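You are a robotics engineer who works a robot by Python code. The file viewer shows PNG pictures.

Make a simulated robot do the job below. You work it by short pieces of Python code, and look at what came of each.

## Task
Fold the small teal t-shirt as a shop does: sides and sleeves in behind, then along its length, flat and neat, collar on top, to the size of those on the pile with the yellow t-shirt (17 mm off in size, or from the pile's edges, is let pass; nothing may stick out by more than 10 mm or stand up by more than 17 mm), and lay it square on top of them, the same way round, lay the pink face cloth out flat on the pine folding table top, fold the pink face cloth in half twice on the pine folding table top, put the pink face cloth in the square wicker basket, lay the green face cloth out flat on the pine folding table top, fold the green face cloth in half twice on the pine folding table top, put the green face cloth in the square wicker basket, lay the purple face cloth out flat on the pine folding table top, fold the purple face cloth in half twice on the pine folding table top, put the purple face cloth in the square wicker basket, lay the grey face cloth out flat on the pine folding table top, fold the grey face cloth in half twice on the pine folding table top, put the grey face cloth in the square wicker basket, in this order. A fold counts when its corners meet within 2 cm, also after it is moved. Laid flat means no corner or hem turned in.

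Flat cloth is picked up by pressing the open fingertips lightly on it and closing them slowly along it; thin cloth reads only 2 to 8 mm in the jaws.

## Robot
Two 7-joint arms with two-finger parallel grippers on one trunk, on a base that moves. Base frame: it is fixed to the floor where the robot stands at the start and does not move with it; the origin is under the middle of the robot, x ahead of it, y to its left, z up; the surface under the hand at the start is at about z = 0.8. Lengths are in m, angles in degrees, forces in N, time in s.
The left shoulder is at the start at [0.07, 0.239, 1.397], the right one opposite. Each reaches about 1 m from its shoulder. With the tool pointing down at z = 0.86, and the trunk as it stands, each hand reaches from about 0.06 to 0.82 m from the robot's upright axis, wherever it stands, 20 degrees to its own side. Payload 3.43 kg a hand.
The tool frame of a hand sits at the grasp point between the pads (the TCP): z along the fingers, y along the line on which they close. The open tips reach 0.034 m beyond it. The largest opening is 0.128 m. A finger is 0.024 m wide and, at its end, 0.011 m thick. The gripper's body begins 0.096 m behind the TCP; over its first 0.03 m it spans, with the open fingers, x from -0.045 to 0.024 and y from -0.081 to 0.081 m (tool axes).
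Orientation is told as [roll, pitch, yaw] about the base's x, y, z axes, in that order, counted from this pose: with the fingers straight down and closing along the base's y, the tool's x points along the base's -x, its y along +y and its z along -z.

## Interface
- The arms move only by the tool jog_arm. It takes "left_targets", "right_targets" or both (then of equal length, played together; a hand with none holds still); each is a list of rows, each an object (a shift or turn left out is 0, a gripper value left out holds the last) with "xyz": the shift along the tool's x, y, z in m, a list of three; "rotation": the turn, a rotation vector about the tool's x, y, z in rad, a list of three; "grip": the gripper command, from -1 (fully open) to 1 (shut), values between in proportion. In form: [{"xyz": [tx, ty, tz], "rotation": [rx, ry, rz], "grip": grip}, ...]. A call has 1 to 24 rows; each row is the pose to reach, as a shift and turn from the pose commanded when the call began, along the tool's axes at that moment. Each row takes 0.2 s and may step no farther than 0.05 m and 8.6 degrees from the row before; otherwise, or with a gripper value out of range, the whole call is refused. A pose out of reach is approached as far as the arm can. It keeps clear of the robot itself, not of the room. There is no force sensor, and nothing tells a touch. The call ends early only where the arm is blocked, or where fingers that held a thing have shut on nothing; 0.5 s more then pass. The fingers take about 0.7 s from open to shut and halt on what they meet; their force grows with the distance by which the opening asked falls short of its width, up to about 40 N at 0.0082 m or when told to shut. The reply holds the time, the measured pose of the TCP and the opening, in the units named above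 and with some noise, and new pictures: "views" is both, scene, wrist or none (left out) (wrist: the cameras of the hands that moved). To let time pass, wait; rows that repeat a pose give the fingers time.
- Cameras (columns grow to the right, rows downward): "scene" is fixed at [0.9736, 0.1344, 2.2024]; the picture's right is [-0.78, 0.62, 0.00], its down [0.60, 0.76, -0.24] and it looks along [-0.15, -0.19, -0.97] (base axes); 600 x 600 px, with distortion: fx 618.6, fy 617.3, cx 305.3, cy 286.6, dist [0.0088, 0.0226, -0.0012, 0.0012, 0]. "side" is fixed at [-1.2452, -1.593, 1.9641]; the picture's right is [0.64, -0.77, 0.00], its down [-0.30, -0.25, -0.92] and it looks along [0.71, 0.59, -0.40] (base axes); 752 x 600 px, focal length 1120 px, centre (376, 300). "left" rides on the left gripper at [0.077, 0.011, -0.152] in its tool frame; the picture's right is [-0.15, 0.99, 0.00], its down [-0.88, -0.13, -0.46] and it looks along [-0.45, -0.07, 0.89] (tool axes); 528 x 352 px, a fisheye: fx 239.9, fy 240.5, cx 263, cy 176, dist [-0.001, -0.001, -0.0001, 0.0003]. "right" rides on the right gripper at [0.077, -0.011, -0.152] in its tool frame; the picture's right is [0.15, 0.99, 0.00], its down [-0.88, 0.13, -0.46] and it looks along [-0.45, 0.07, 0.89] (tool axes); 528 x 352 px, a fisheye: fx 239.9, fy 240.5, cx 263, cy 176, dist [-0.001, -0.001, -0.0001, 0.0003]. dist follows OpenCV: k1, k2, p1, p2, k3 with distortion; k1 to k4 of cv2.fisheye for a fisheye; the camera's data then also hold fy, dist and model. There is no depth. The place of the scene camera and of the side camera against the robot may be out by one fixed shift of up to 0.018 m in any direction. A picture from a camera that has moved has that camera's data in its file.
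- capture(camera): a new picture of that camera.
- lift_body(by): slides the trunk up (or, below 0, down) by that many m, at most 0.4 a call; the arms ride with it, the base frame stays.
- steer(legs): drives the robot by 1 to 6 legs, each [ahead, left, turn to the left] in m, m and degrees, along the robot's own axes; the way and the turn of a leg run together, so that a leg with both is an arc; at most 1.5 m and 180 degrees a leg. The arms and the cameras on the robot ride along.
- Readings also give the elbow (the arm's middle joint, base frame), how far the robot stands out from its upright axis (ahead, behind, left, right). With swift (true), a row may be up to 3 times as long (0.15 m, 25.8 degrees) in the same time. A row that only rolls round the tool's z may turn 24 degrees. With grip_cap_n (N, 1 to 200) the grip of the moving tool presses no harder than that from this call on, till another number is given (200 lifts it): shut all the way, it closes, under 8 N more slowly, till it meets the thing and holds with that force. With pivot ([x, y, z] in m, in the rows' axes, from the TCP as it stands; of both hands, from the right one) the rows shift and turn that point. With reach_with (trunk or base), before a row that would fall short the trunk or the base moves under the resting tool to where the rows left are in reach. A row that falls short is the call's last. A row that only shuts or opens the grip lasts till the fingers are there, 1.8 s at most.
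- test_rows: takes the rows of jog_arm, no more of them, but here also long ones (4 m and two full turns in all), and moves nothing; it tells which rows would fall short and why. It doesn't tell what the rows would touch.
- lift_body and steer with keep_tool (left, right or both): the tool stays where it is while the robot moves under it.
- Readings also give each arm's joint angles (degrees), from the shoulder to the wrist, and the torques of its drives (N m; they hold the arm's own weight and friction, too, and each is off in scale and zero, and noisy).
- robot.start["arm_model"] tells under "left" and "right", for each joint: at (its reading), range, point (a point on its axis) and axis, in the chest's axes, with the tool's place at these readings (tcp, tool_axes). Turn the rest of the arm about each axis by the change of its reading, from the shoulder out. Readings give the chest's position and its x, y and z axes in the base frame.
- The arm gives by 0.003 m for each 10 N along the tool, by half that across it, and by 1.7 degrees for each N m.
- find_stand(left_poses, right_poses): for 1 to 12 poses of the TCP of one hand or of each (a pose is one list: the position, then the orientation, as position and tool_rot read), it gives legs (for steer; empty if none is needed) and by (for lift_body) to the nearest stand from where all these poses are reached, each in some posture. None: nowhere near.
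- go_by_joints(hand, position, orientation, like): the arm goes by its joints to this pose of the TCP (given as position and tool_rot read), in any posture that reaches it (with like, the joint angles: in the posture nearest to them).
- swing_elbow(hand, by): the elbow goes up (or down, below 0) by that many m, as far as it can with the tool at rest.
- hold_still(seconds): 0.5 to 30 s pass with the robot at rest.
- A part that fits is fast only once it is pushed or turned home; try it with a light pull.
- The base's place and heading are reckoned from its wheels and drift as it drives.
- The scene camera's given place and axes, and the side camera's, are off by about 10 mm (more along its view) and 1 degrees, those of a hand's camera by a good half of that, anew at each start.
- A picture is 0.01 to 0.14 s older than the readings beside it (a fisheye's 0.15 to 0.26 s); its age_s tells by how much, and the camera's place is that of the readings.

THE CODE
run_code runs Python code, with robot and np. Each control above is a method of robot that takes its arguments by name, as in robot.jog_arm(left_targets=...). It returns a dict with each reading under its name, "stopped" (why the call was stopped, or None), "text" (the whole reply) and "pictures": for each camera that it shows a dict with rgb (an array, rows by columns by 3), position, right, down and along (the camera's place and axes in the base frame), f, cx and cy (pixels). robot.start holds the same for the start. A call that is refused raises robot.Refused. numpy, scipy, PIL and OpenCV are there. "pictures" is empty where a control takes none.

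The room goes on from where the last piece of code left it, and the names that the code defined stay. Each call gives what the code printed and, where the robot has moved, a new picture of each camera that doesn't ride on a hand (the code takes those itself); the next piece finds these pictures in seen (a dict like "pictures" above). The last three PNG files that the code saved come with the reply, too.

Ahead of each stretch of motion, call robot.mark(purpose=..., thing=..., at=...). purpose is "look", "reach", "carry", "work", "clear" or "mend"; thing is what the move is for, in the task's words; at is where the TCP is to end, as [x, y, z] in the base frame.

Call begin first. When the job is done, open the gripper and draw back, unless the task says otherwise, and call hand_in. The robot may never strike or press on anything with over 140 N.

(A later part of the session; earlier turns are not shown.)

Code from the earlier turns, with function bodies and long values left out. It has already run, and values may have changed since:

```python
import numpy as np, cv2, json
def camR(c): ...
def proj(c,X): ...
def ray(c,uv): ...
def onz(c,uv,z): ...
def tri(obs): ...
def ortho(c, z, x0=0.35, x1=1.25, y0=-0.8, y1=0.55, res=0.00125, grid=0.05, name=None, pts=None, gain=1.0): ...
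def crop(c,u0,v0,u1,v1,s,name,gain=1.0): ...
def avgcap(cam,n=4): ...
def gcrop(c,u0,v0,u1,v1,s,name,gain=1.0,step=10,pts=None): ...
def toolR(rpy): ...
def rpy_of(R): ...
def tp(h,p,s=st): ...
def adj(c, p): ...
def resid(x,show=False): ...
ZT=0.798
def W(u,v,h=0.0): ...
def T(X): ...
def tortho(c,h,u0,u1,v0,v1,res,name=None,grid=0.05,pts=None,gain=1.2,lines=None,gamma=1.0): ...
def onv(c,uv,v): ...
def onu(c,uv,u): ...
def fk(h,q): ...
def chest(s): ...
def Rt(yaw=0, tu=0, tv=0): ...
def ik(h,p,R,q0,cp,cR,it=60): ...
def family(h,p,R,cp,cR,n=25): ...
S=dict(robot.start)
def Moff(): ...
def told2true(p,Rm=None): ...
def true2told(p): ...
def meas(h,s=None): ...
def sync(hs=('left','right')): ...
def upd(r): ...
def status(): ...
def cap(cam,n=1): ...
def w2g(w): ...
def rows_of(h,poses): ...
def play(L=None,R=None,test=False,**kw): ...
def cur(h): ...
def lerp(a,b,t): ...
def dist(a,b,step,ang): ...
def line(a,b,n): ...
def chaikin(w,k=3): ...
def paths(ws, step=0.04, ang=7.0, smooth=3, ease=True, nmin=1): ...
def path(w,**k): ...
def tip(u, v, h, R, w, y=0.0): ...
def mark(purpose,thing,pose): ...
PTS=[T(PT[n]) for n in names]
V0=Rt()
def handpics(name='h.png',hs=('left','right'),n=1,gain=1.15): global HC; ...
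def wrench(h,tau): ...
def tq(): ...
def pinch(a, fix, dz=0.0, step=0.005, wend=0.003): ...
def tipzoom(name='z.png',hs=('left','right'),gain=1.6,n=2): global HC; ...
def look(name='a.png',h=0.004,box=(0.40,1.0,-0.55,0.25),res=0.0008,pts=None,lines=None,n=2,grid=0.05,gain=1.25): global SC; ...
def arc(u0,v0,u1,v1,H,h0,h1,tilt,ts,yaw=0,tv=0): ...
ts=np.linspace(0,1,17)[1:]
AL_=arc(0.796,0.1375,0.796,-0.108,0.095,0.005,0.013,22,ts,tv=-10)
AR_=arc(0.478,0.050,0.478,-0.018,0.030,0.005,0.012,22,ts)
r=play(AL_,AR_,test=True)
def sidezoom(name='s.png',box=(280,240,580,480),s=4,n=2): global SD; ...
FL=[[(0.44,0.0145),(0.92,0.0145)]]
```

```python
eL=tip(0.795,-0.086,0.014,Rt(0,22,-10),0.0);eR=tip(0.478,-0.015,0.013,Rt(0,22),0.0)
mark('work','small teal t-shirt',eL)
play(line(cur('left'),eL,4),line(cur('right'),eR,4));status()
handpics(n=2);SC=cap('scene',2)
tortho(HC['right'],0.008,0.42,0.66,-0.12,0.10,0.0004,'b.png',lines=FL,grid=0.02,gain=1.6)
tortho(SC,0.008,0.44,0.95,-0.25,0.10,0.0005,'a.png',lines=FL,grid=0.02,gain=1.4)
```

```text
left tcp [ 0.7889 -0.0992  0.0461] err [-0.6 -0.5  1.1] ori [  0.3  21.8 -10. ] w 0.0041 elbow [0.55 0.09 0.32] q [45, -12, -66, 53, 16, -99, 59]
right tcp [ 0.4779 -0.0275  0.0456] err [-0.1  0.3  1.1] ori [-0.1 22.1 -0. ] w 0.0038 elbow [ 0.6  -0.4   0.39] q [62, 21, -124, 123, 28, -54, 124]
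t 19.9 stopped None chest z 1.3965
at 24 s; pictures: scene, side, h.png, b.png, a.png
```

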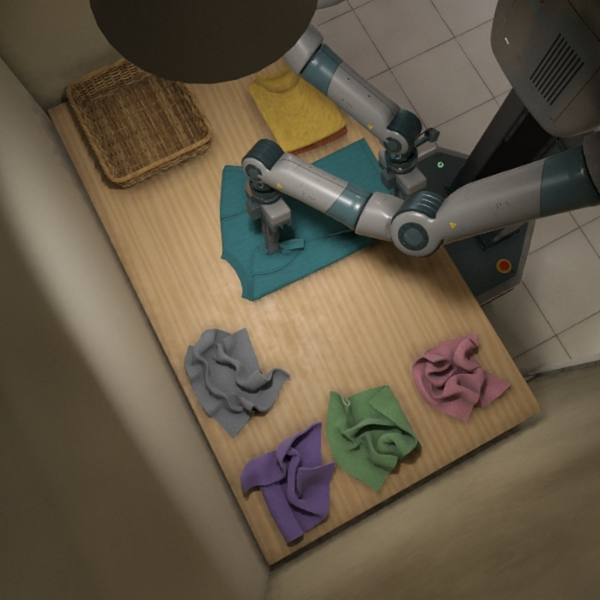

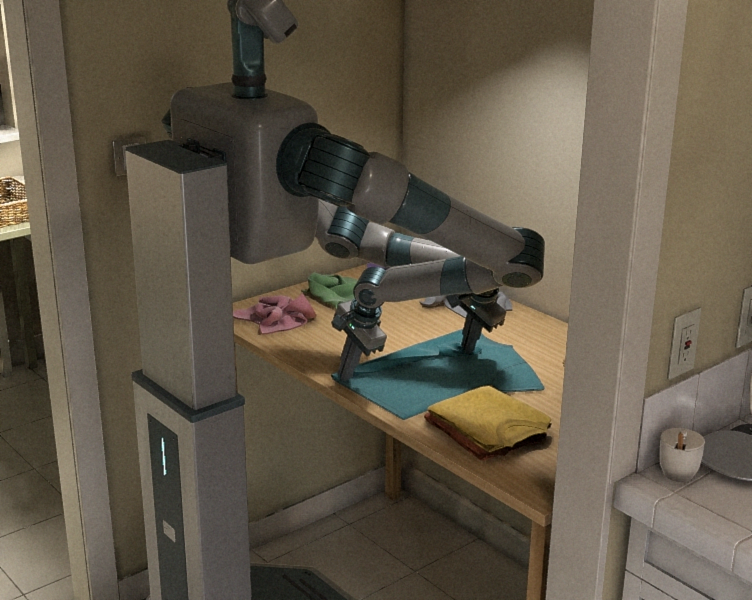

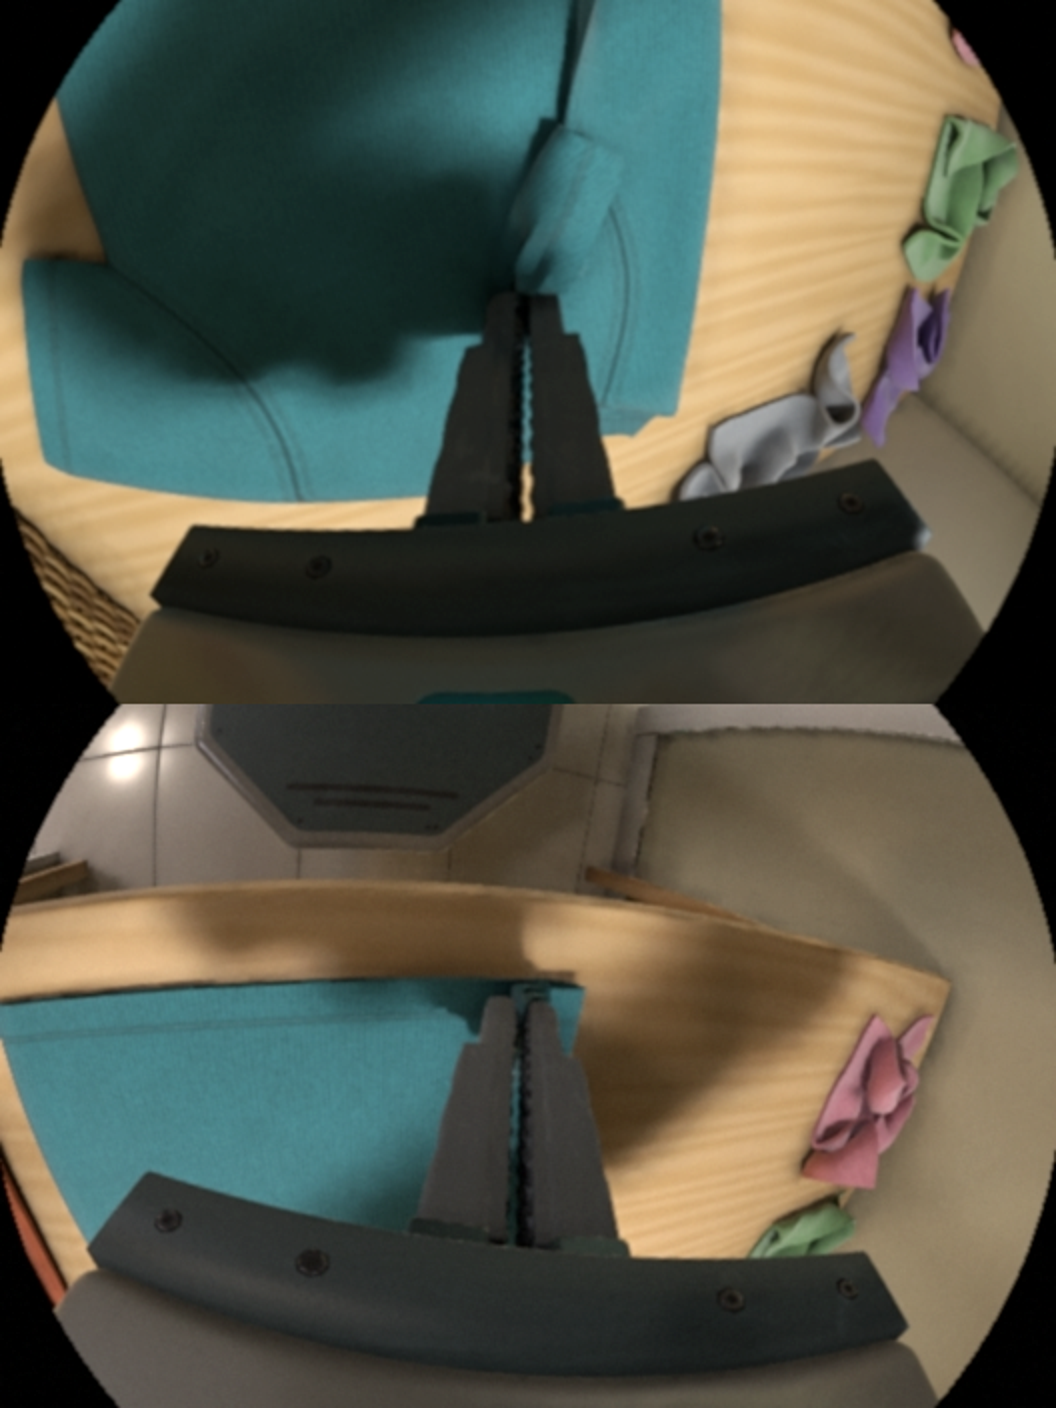

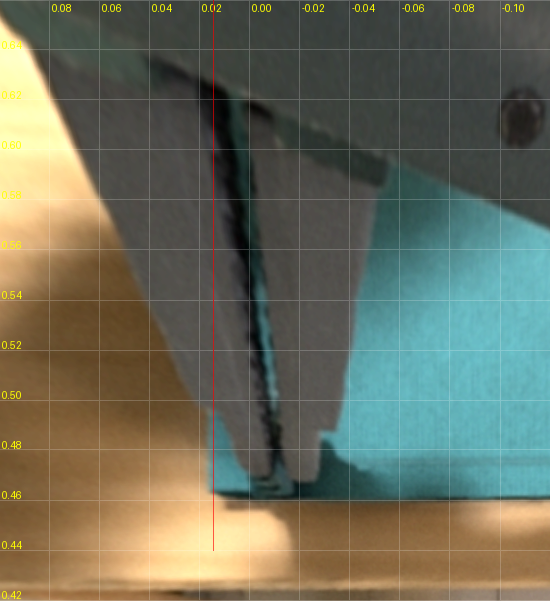

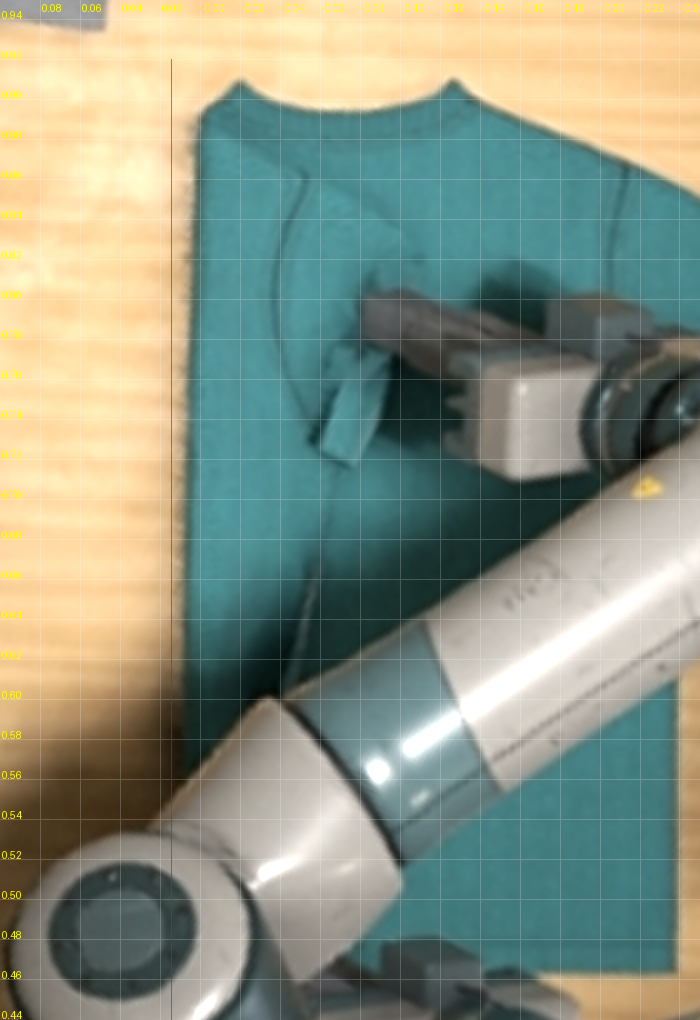

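```python
ap=tip(0.797,0.022,0.122,Rt(0,15,-5),0.0)
eL=tip(0.797,-0.105,0.014,Rt(0,32,-16),0.0)
L=line(cur('left'),ap,6)+[ap]+line(ap,eL,10)
r=play(L,test=True)
if 'every row' in r['text']:
    mark('mend','small teal t-shirt',eL);play(L);status()
    handpics(n=2);SC=cap('scene',2)
    tortho(SC,0.008,0.44,0.95,-0.25,0.10,0.0005,'a.png',lines=FL,grid=0.02,gain=1.4);sidezoom()
```

```text
test 17 rows: left hand would fall short: row 17 (row 17: the arm would meet the robot's body; short by 0.018 m and 2.0 degrees; the last pose is in reach with the trunk moved by -0.1 m; with reach_with the robot looks for a place from which the rows are in reach)
at 28 s; pictures: scene, side
```

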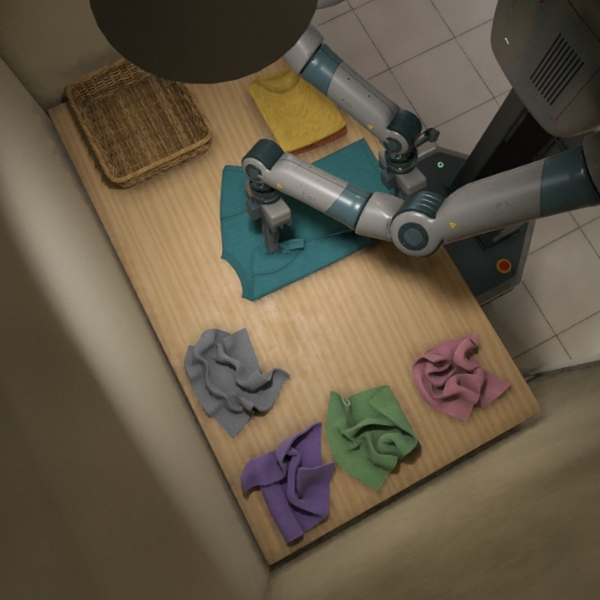

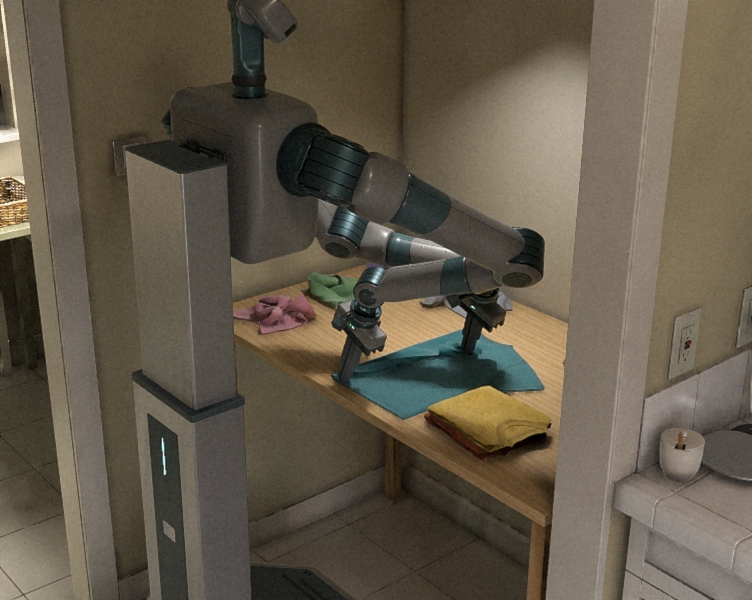

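```python
for tu,tv in [(27,-10),(24,-8),(20,-8)]:
    eL=tip(0.797,-0.105,0.014,Rt(0,tu,tv),0.0)
    L=line(cur('left'),ap,6)+[ap]+line(ap,eL,10)
    r=play(L,test=True)
    if 'every row' in r['text']: break
if 'every row' in r['text']:
    mark('mend','small teal t-shirt',eL);play(L);status()
    handpics(n=2);SC=cap('scene',2)
    tortho(SC,0.008,0.44,0.95,-0.25,0.10,0.0005,'a.png',lines=FL,grid=0.02,gain=1.4);sidezoom()
```

```text
test 17 rows: every row is in reach
left tcp [ 0.7913 -0.1208  0.0442] err [-0.5 -0.4  0.4] ori [-0.2 27.2 -9.9] w 0.0041 elbow [0.58 0.03 0.38] q [57, -19, -94, 37, 44, -90, 68]
right tcp [ 0.478  -0.0273  0.0453] err [-0.   0.4  0.8] ori [-0.1 22.1 -0. ] w 0.0038 elbow [ 0.6  -0.4   0.39] q [62, 21, -124, 123, 28, -54, 124]
t 36.9 stopped None chest z 1.397
at 37 s; pictures: scene, side, h.png, a.png, s.png
```

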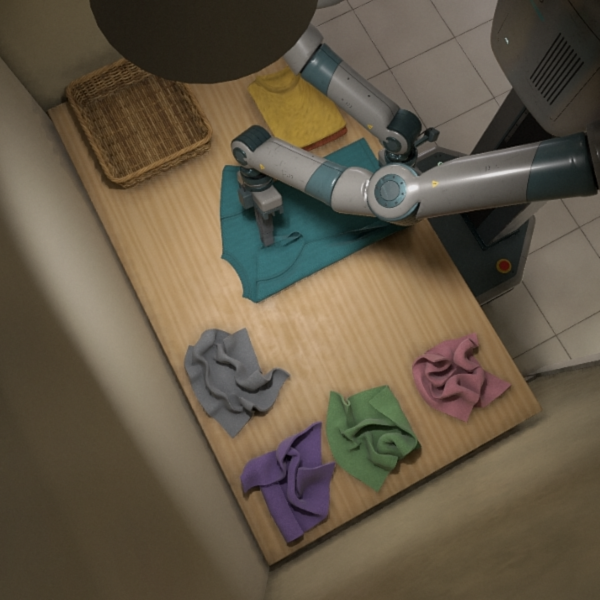

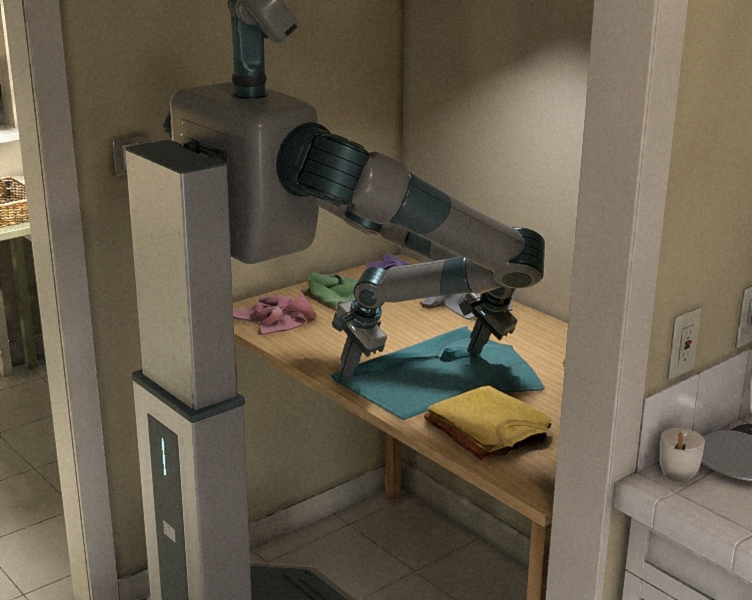

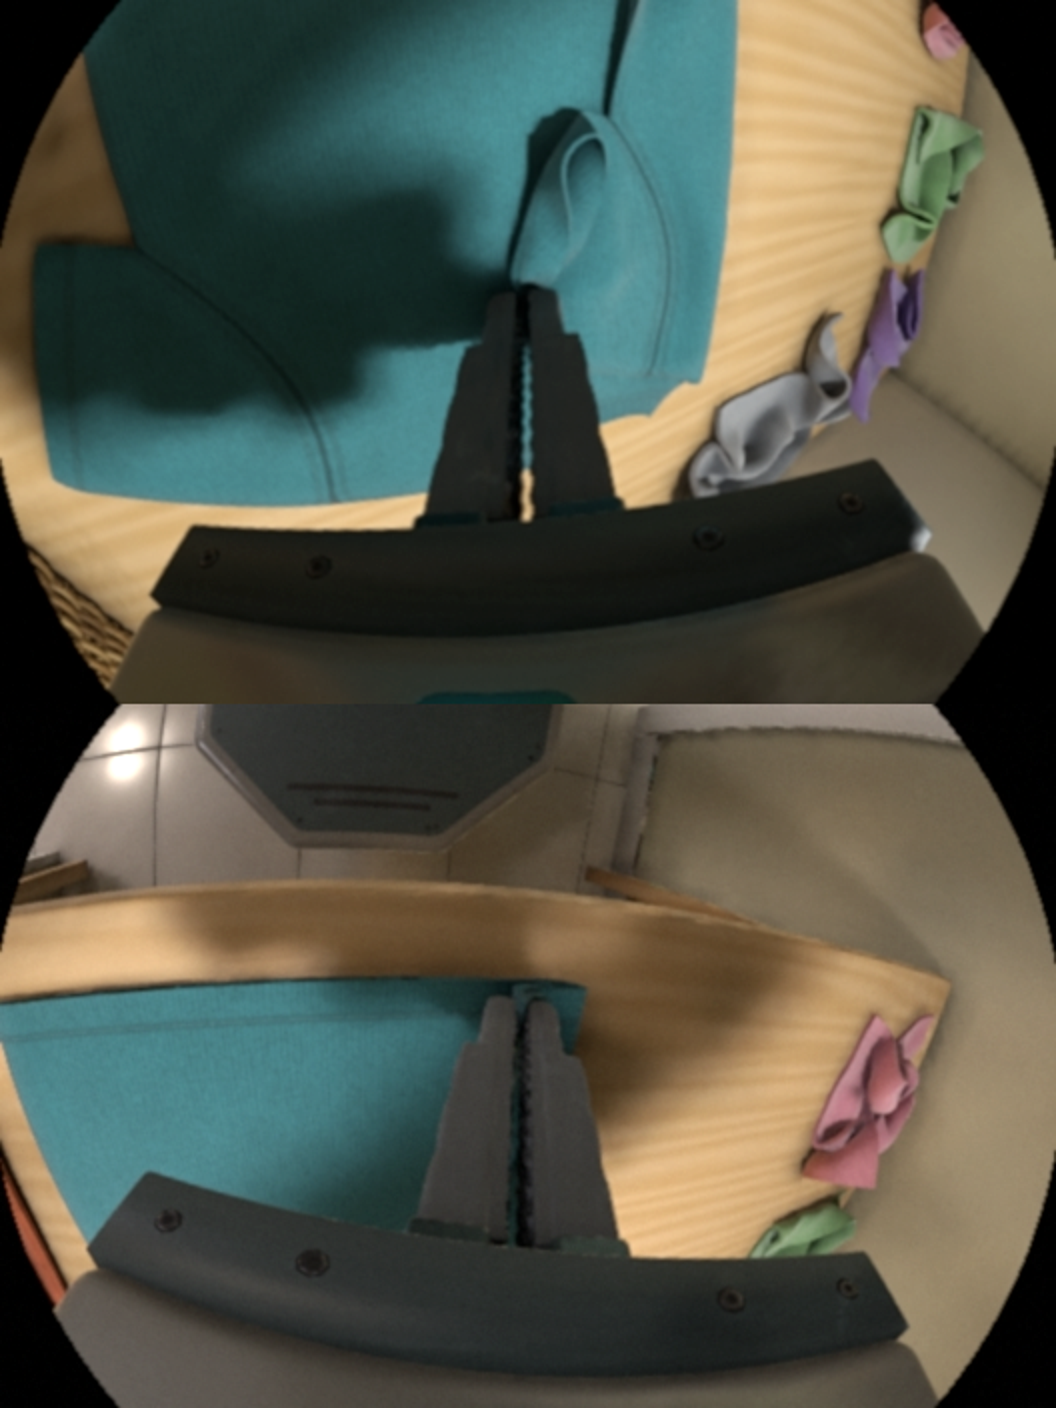

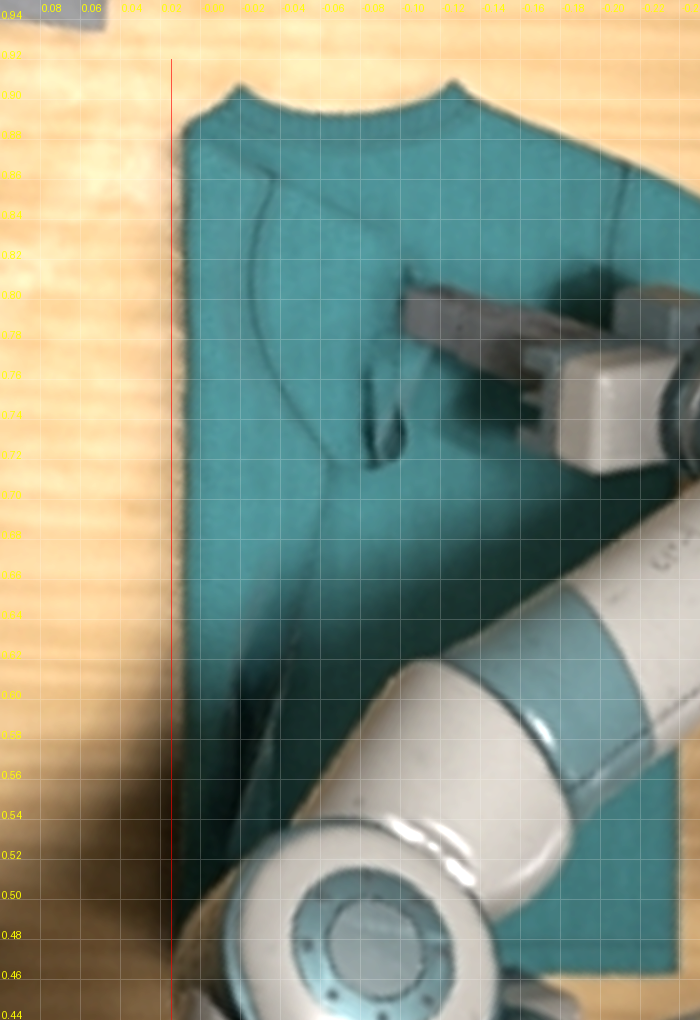

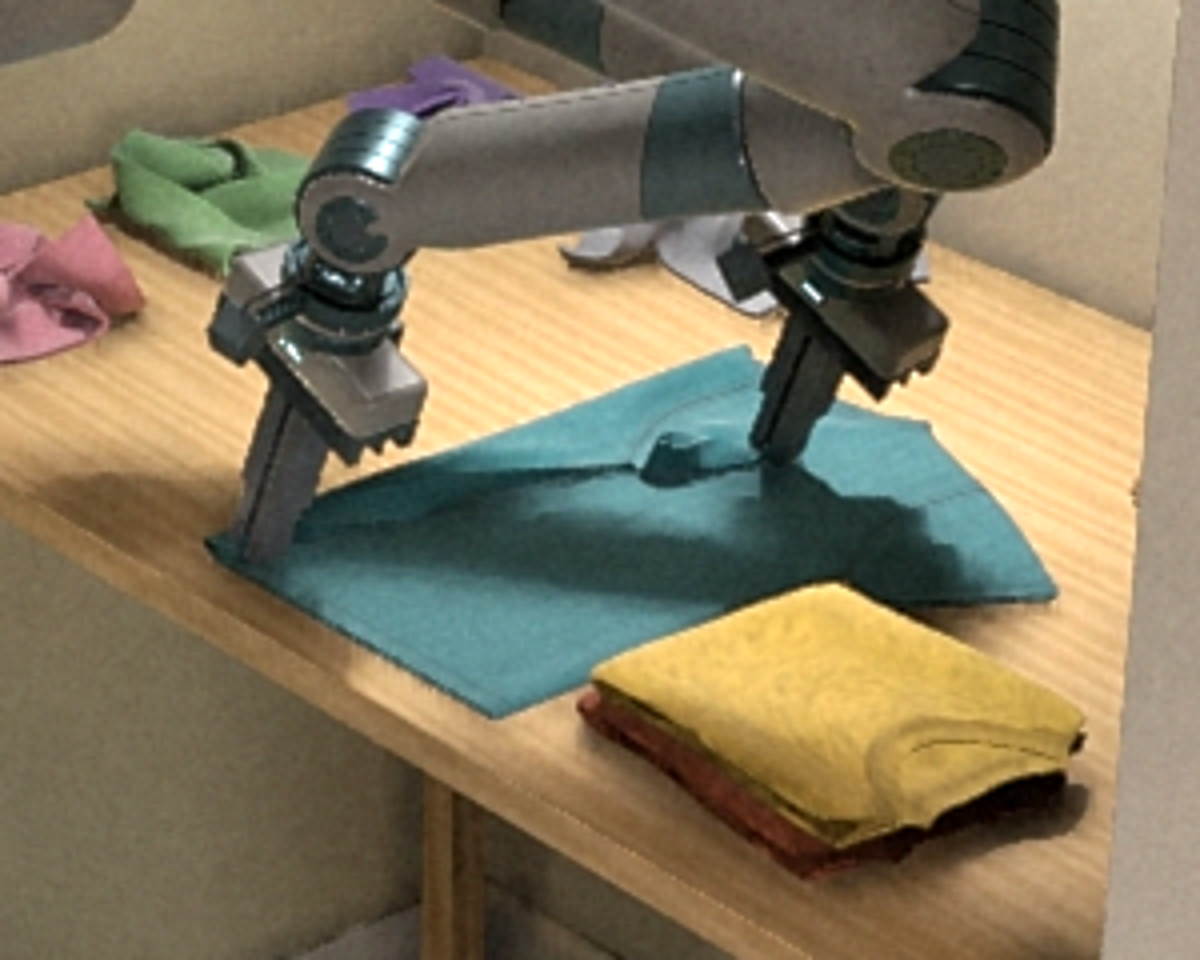

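```python
def rel(u,v,sgn,h=0.014,sweep=0.045,w=0.03,up=0.05,yaw=0):
    # sgn: way the flap points along v; the finger on the fold's side stays, then brushes on
    R1=Rt(yaw,-sgn*10,0);R2=Rt(yaw,0,0)
    return [tip(u,v,h+0.002,R1,w,y=-sgn*w/2),tip(u,v+sgn*sweep*0.5,h,R2,w,y=-sgn*w/2),tip(u,v+sgn*sweep,h+0.001,R2,w,y=-sgn*w/2),tip(u,v+sgn*(sweep+0.02),up,R2,w,y=-sgn*w/2)]
wl=rel(0.797,-0.104,-1);wr=rel(0.478,-0.014,-1)
L=line(cur('left'),wl[0],4)+line(wl[0],wl[1],2)+line(wl[1],wl[2],2)+line(wl[2],wl[3],2)
R=line(cur('right'),wr[0],4)+line(wr[0],wr[1],2)+line(wr[1],wr[2],2)+line(wr[2],wr[3],2)
r=play(L,R,test=True)
if 'every row' in r['text']:
    mark('clear','small teal t-shirt',L[-1]);play(L,R);status()
    handpics(n=1);SC=cap('scene',2)
    tortho(SC,0.008,0.44,0.95,-0.25,0.10,0.0005,'a.png',lines=FL,grid=0.02,gain=1.4);sidezoom()
```

```text
test 10 rows: every row is in reach
left tcp [ 0.7967 -0.1838  0.0849] err [-0.3  0.2  0.9] ori [-0.1  0.   0. ] w 0.0302 elbow [0.61 0.09 0.39] q [59, -11, -81, 51, 57, -82, 61]
right tcp [ 0.4778 -0.0936  0.0846] err [-0.2  0.4  0.6] ori [-0.1 -0.  -0.1] w 0.0296 elbow [ 0.65 -0.36  0.45] q [71, 15, -127, 129, 48, -73, 128]
t 40.5 stopped None chest z 1.3966
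at 40 s; pictures: scene, side, h.png, a.png, s.png
```

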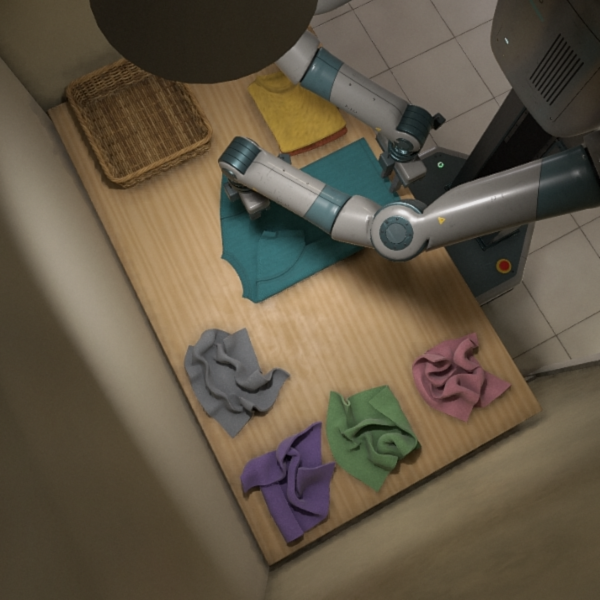

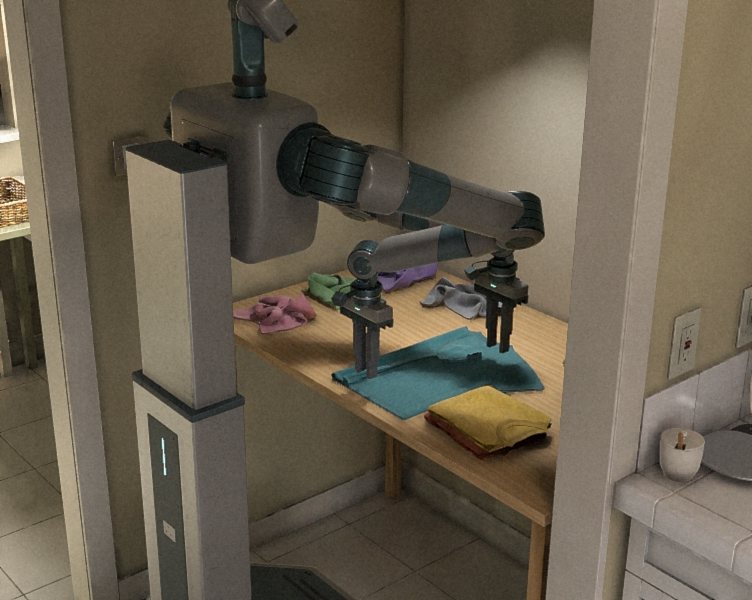

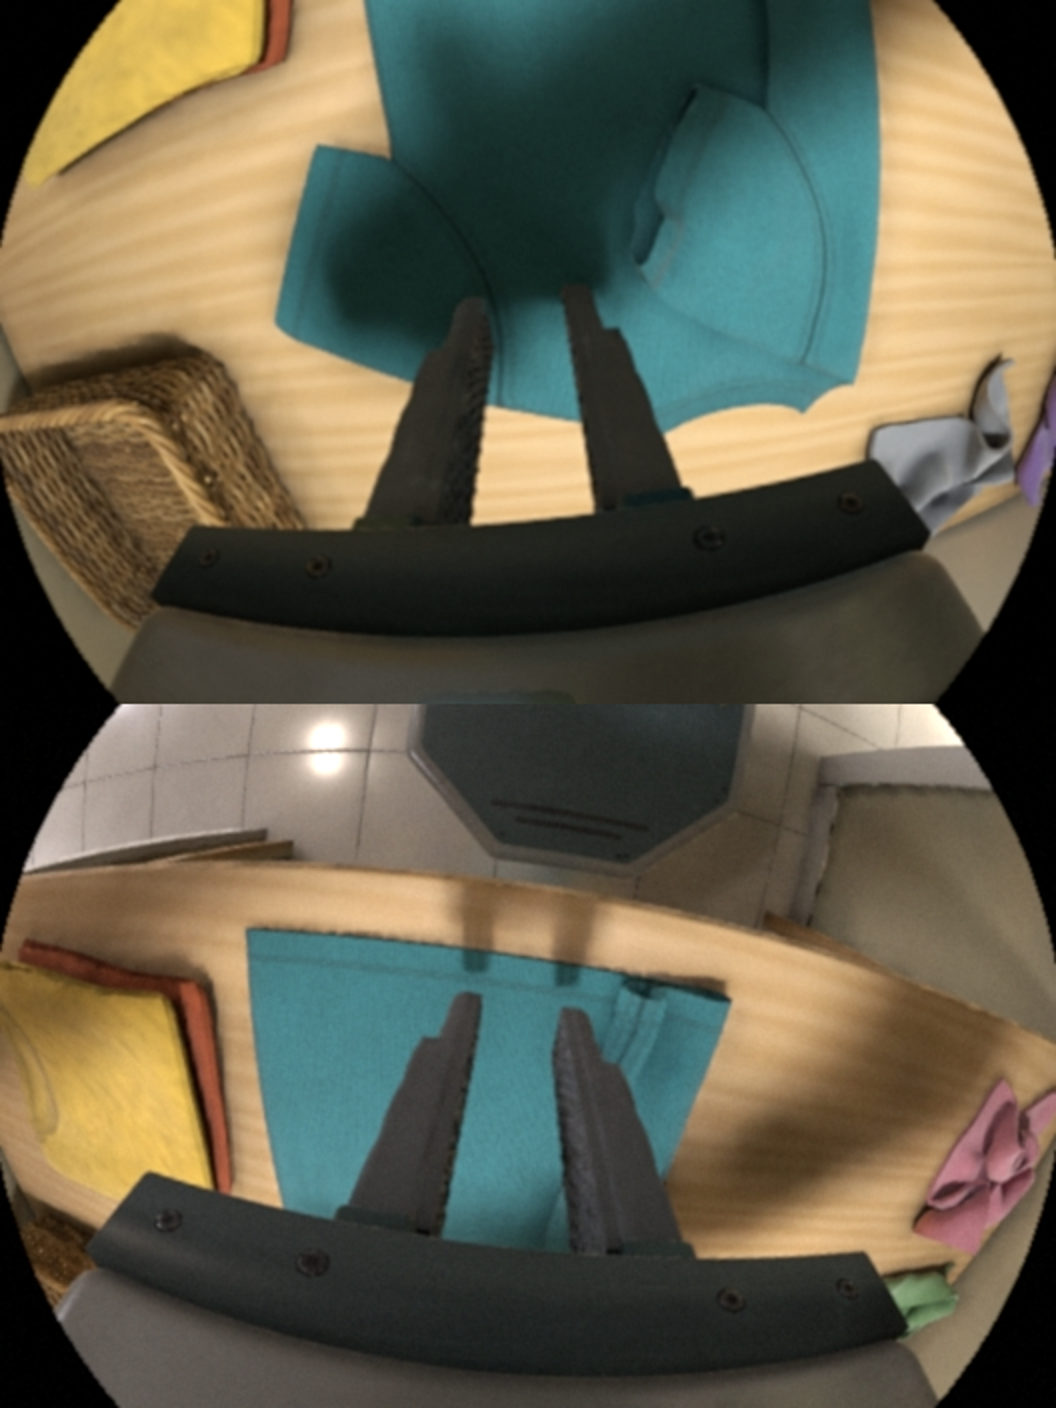

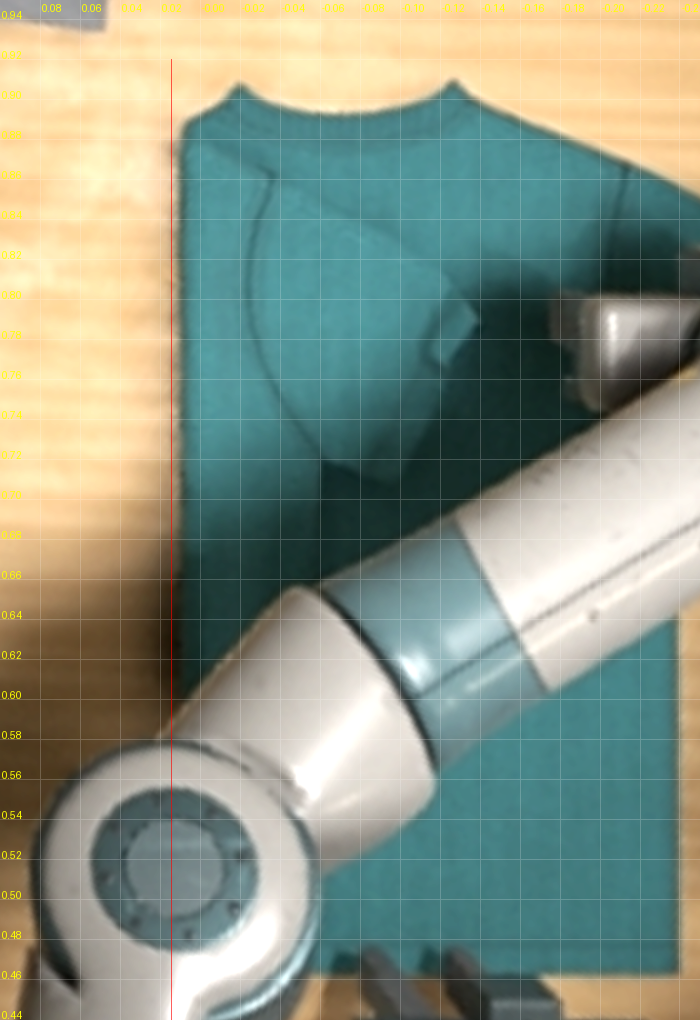

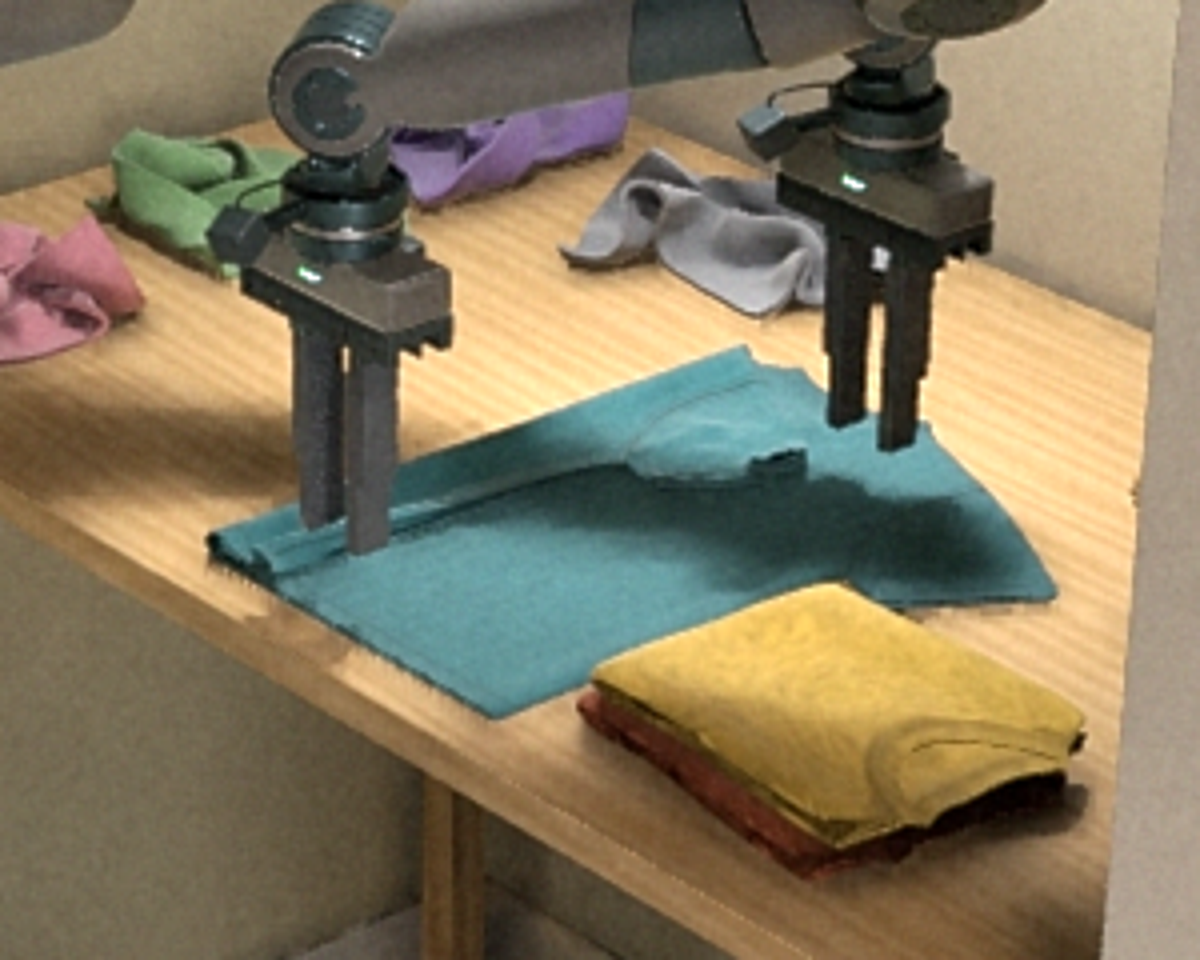

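```python
handpics(n=4)
gcrop(HC['right'],270,110,400,280,7,'a.png',1.6,0)
gcrop(HC['left'],290,20,450,220,6,'b.png',1.6,0)
tortho(HC['left'],0.004,0.62,0.95,-0.38,0.05,0.0005,'c.png',grid=0.02,gain=1.3)
c=HC['right'];print(T(onz(c,[(123.5,112),(365,147)],ZT+0.004)).round(4))
```

```text
[[ 0.4624 -0.2386  0.004 ]
 [ 0.4643  0.0155  0.004 ]]
at 40 s; pictures: a.png, b.png, c.png
```

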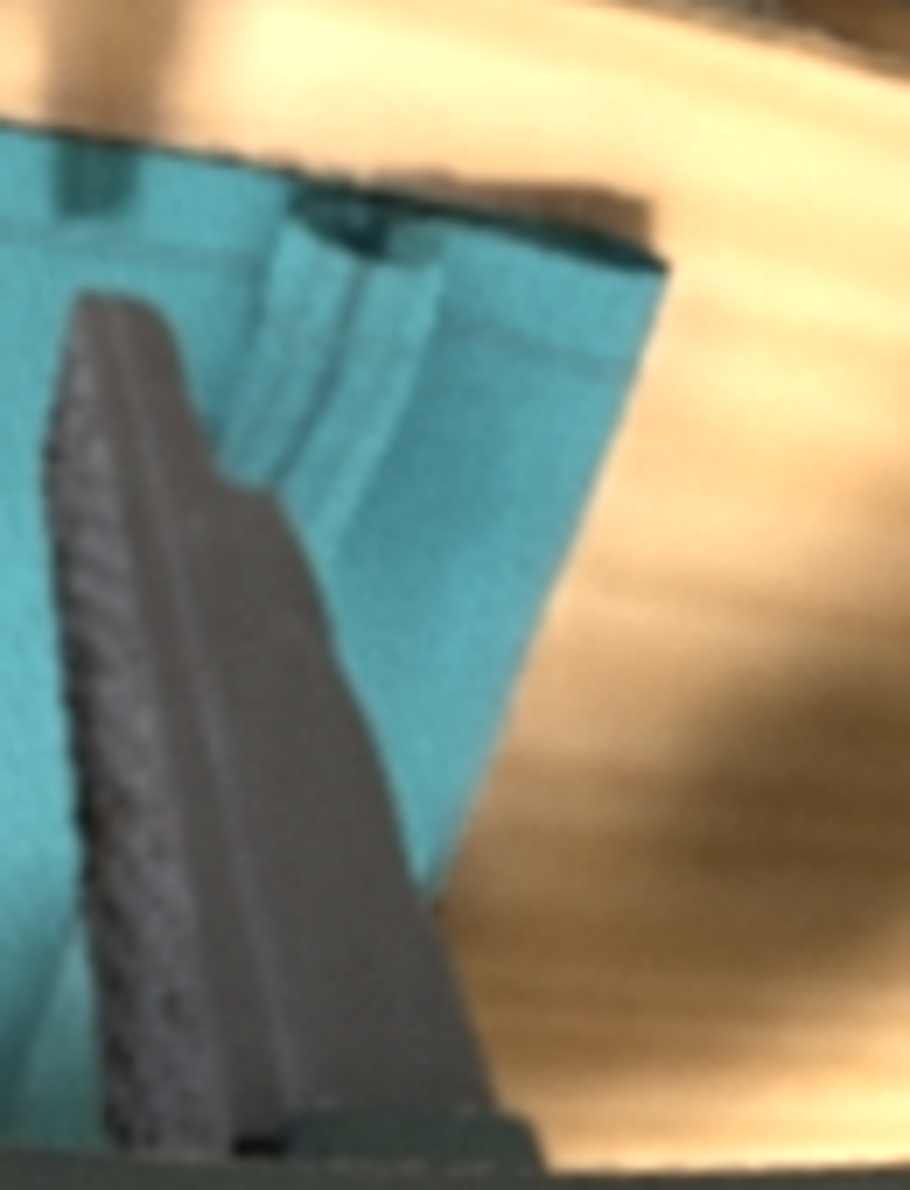

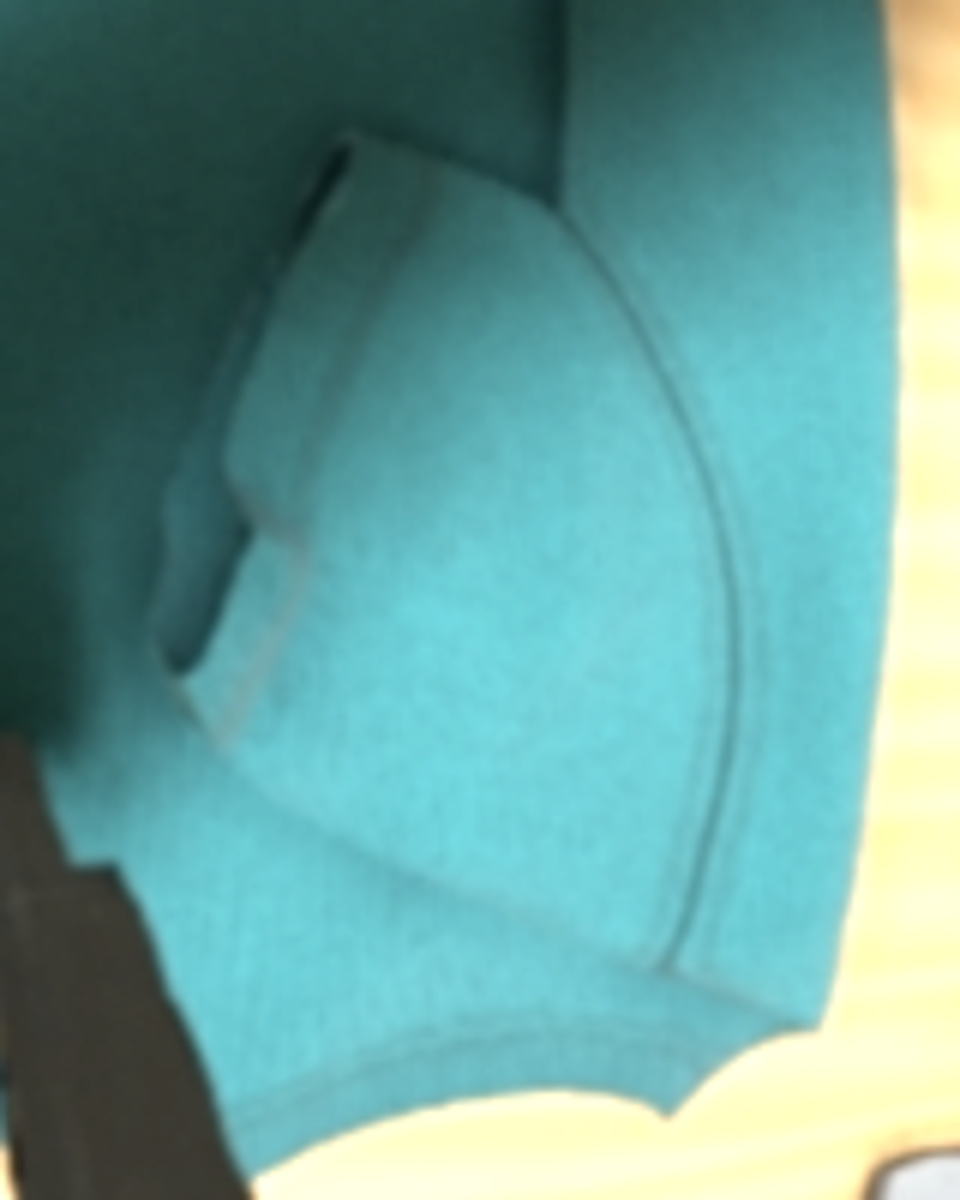

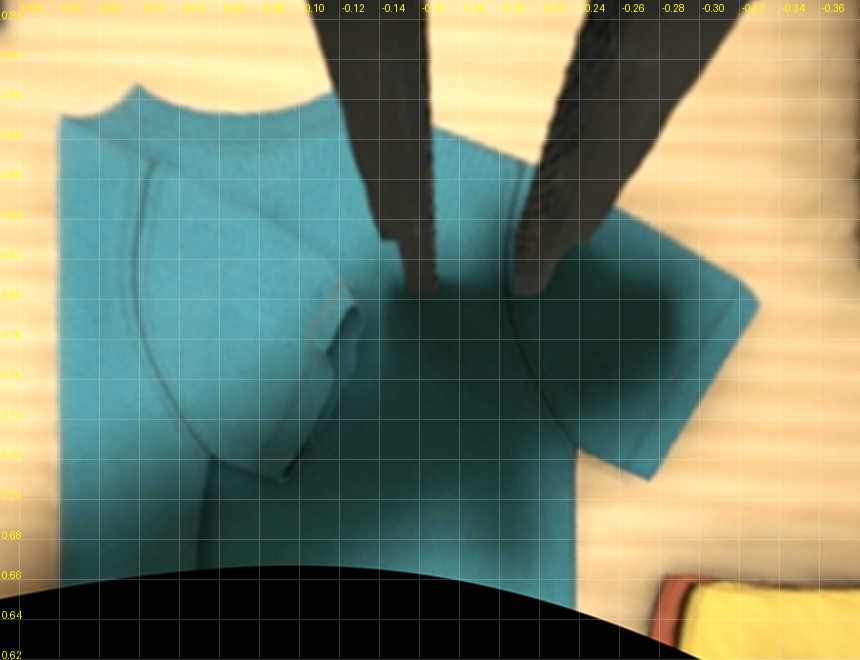

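```python
def predict(h,seq,every=1):
    cp,cR=chest(S);cp,cR=told2true(cp,cR);q=np.array(S[h+'_joint angles'],float);E=[];worst=0
    for p,R,w in seq[::every]:
        q,e,el=ik(h,p,R,q,cp,cR);E.append(T(el));worst=max(worst,e)
    E=np.array(E);print(h,'elbow v range',E[:,1].min().round(2),E[:,1].max().round(2),'h min',E[:,2].min().round(2),'end',E[-1].round(2),'q',q.round().astype(int).tolist(),'res',round(worst,4));return E
gl=tip(0.477,-0.2225,0.02,V0,0.027);gr=tip(0.793,-0.310,0.02,V0,0.029)
L,R=paths([[cur('left'),tip(0.74,-0.10,0.06,V0,0.028),tip(0.54,-0.11,0.07,V0,0.027),tip(0.477,-0.2225,0.05,V0,0.027),gl],
           [cur('right'),tip(0.54,-0.30,0.07,V0,0.029),tip(0.74,-0.32,0.07,V0,0.029),tip(0.793,-0.310,0.04,V0,0.029),gr]])
predict('left',L);predict('right',R)
r=play(L,R,test=True)
```

```text
left elbow v range 0.1 0.23 h min 0.28 end [0.52 0.11 0.28] q [40, -8, -94, 94, 41, -96, 101] res 0.0001
right elbow v range -0.55 -0.38 h min 0.45 end [ 0.63 -0.47  0.54] q [85, 30, -137, 82, 93, -41, 53] res 0.0002
test 15 rows: every row is in reach
at 40 s; pictures: scene, side
```

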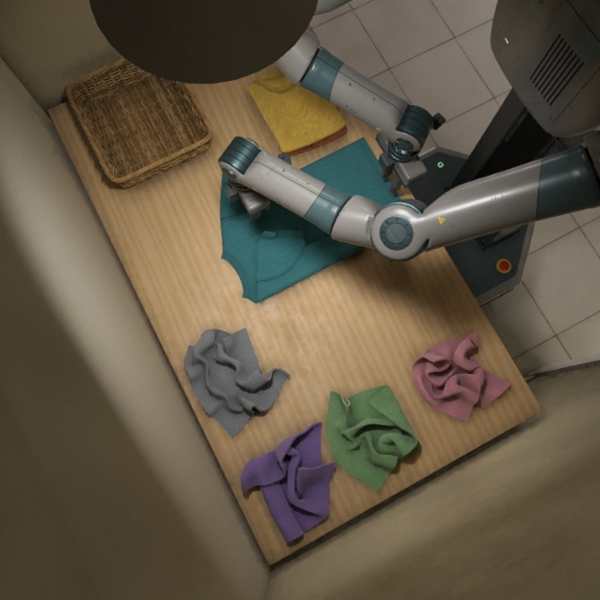

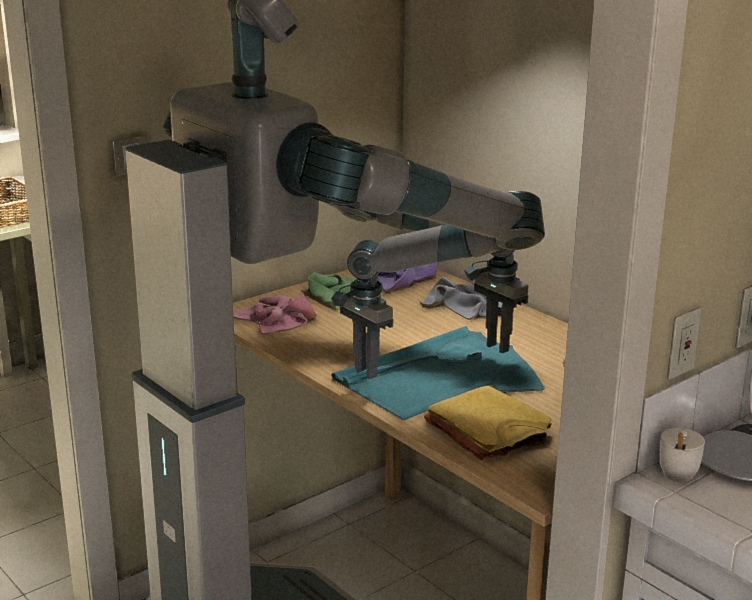

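```python
mark('reach','small teal t-shirt',gr);play(L,R);status()
handpics(n=2)
tortho(HC['left'],0.004,0.42,0.60,-0.30,0.03,0.0004,'a.png',grid=0.02)
tortho(HC['right'],0.004,0.68,0.90,-0.40,-0.10,0.0004,'b.png',grid=0.02)
```

```text
left tcp [ 0.4765 -0.2221  0.0555] err [-0.5  0.4  1.5] ori [-0.   0.1  0.2] w 0.027 elbow [0.52 0.11 0.28] q [40, -8, -94, 95, 41, -97, 101]
right tcp [ 0.7925 -0.3104  0.055 ] err [-0.5 -0.4  1. ] ori [-0.1  0.1 -0.1] w 0.0296 elbow [ 0.6 -0.5  0.5] q [77, 36, -119, 84, 81, -53, 54]
t 44.7 stopped None chest z 1.3964
at 45 s; pictures: scene, side, h.png, a.png, b.png
```

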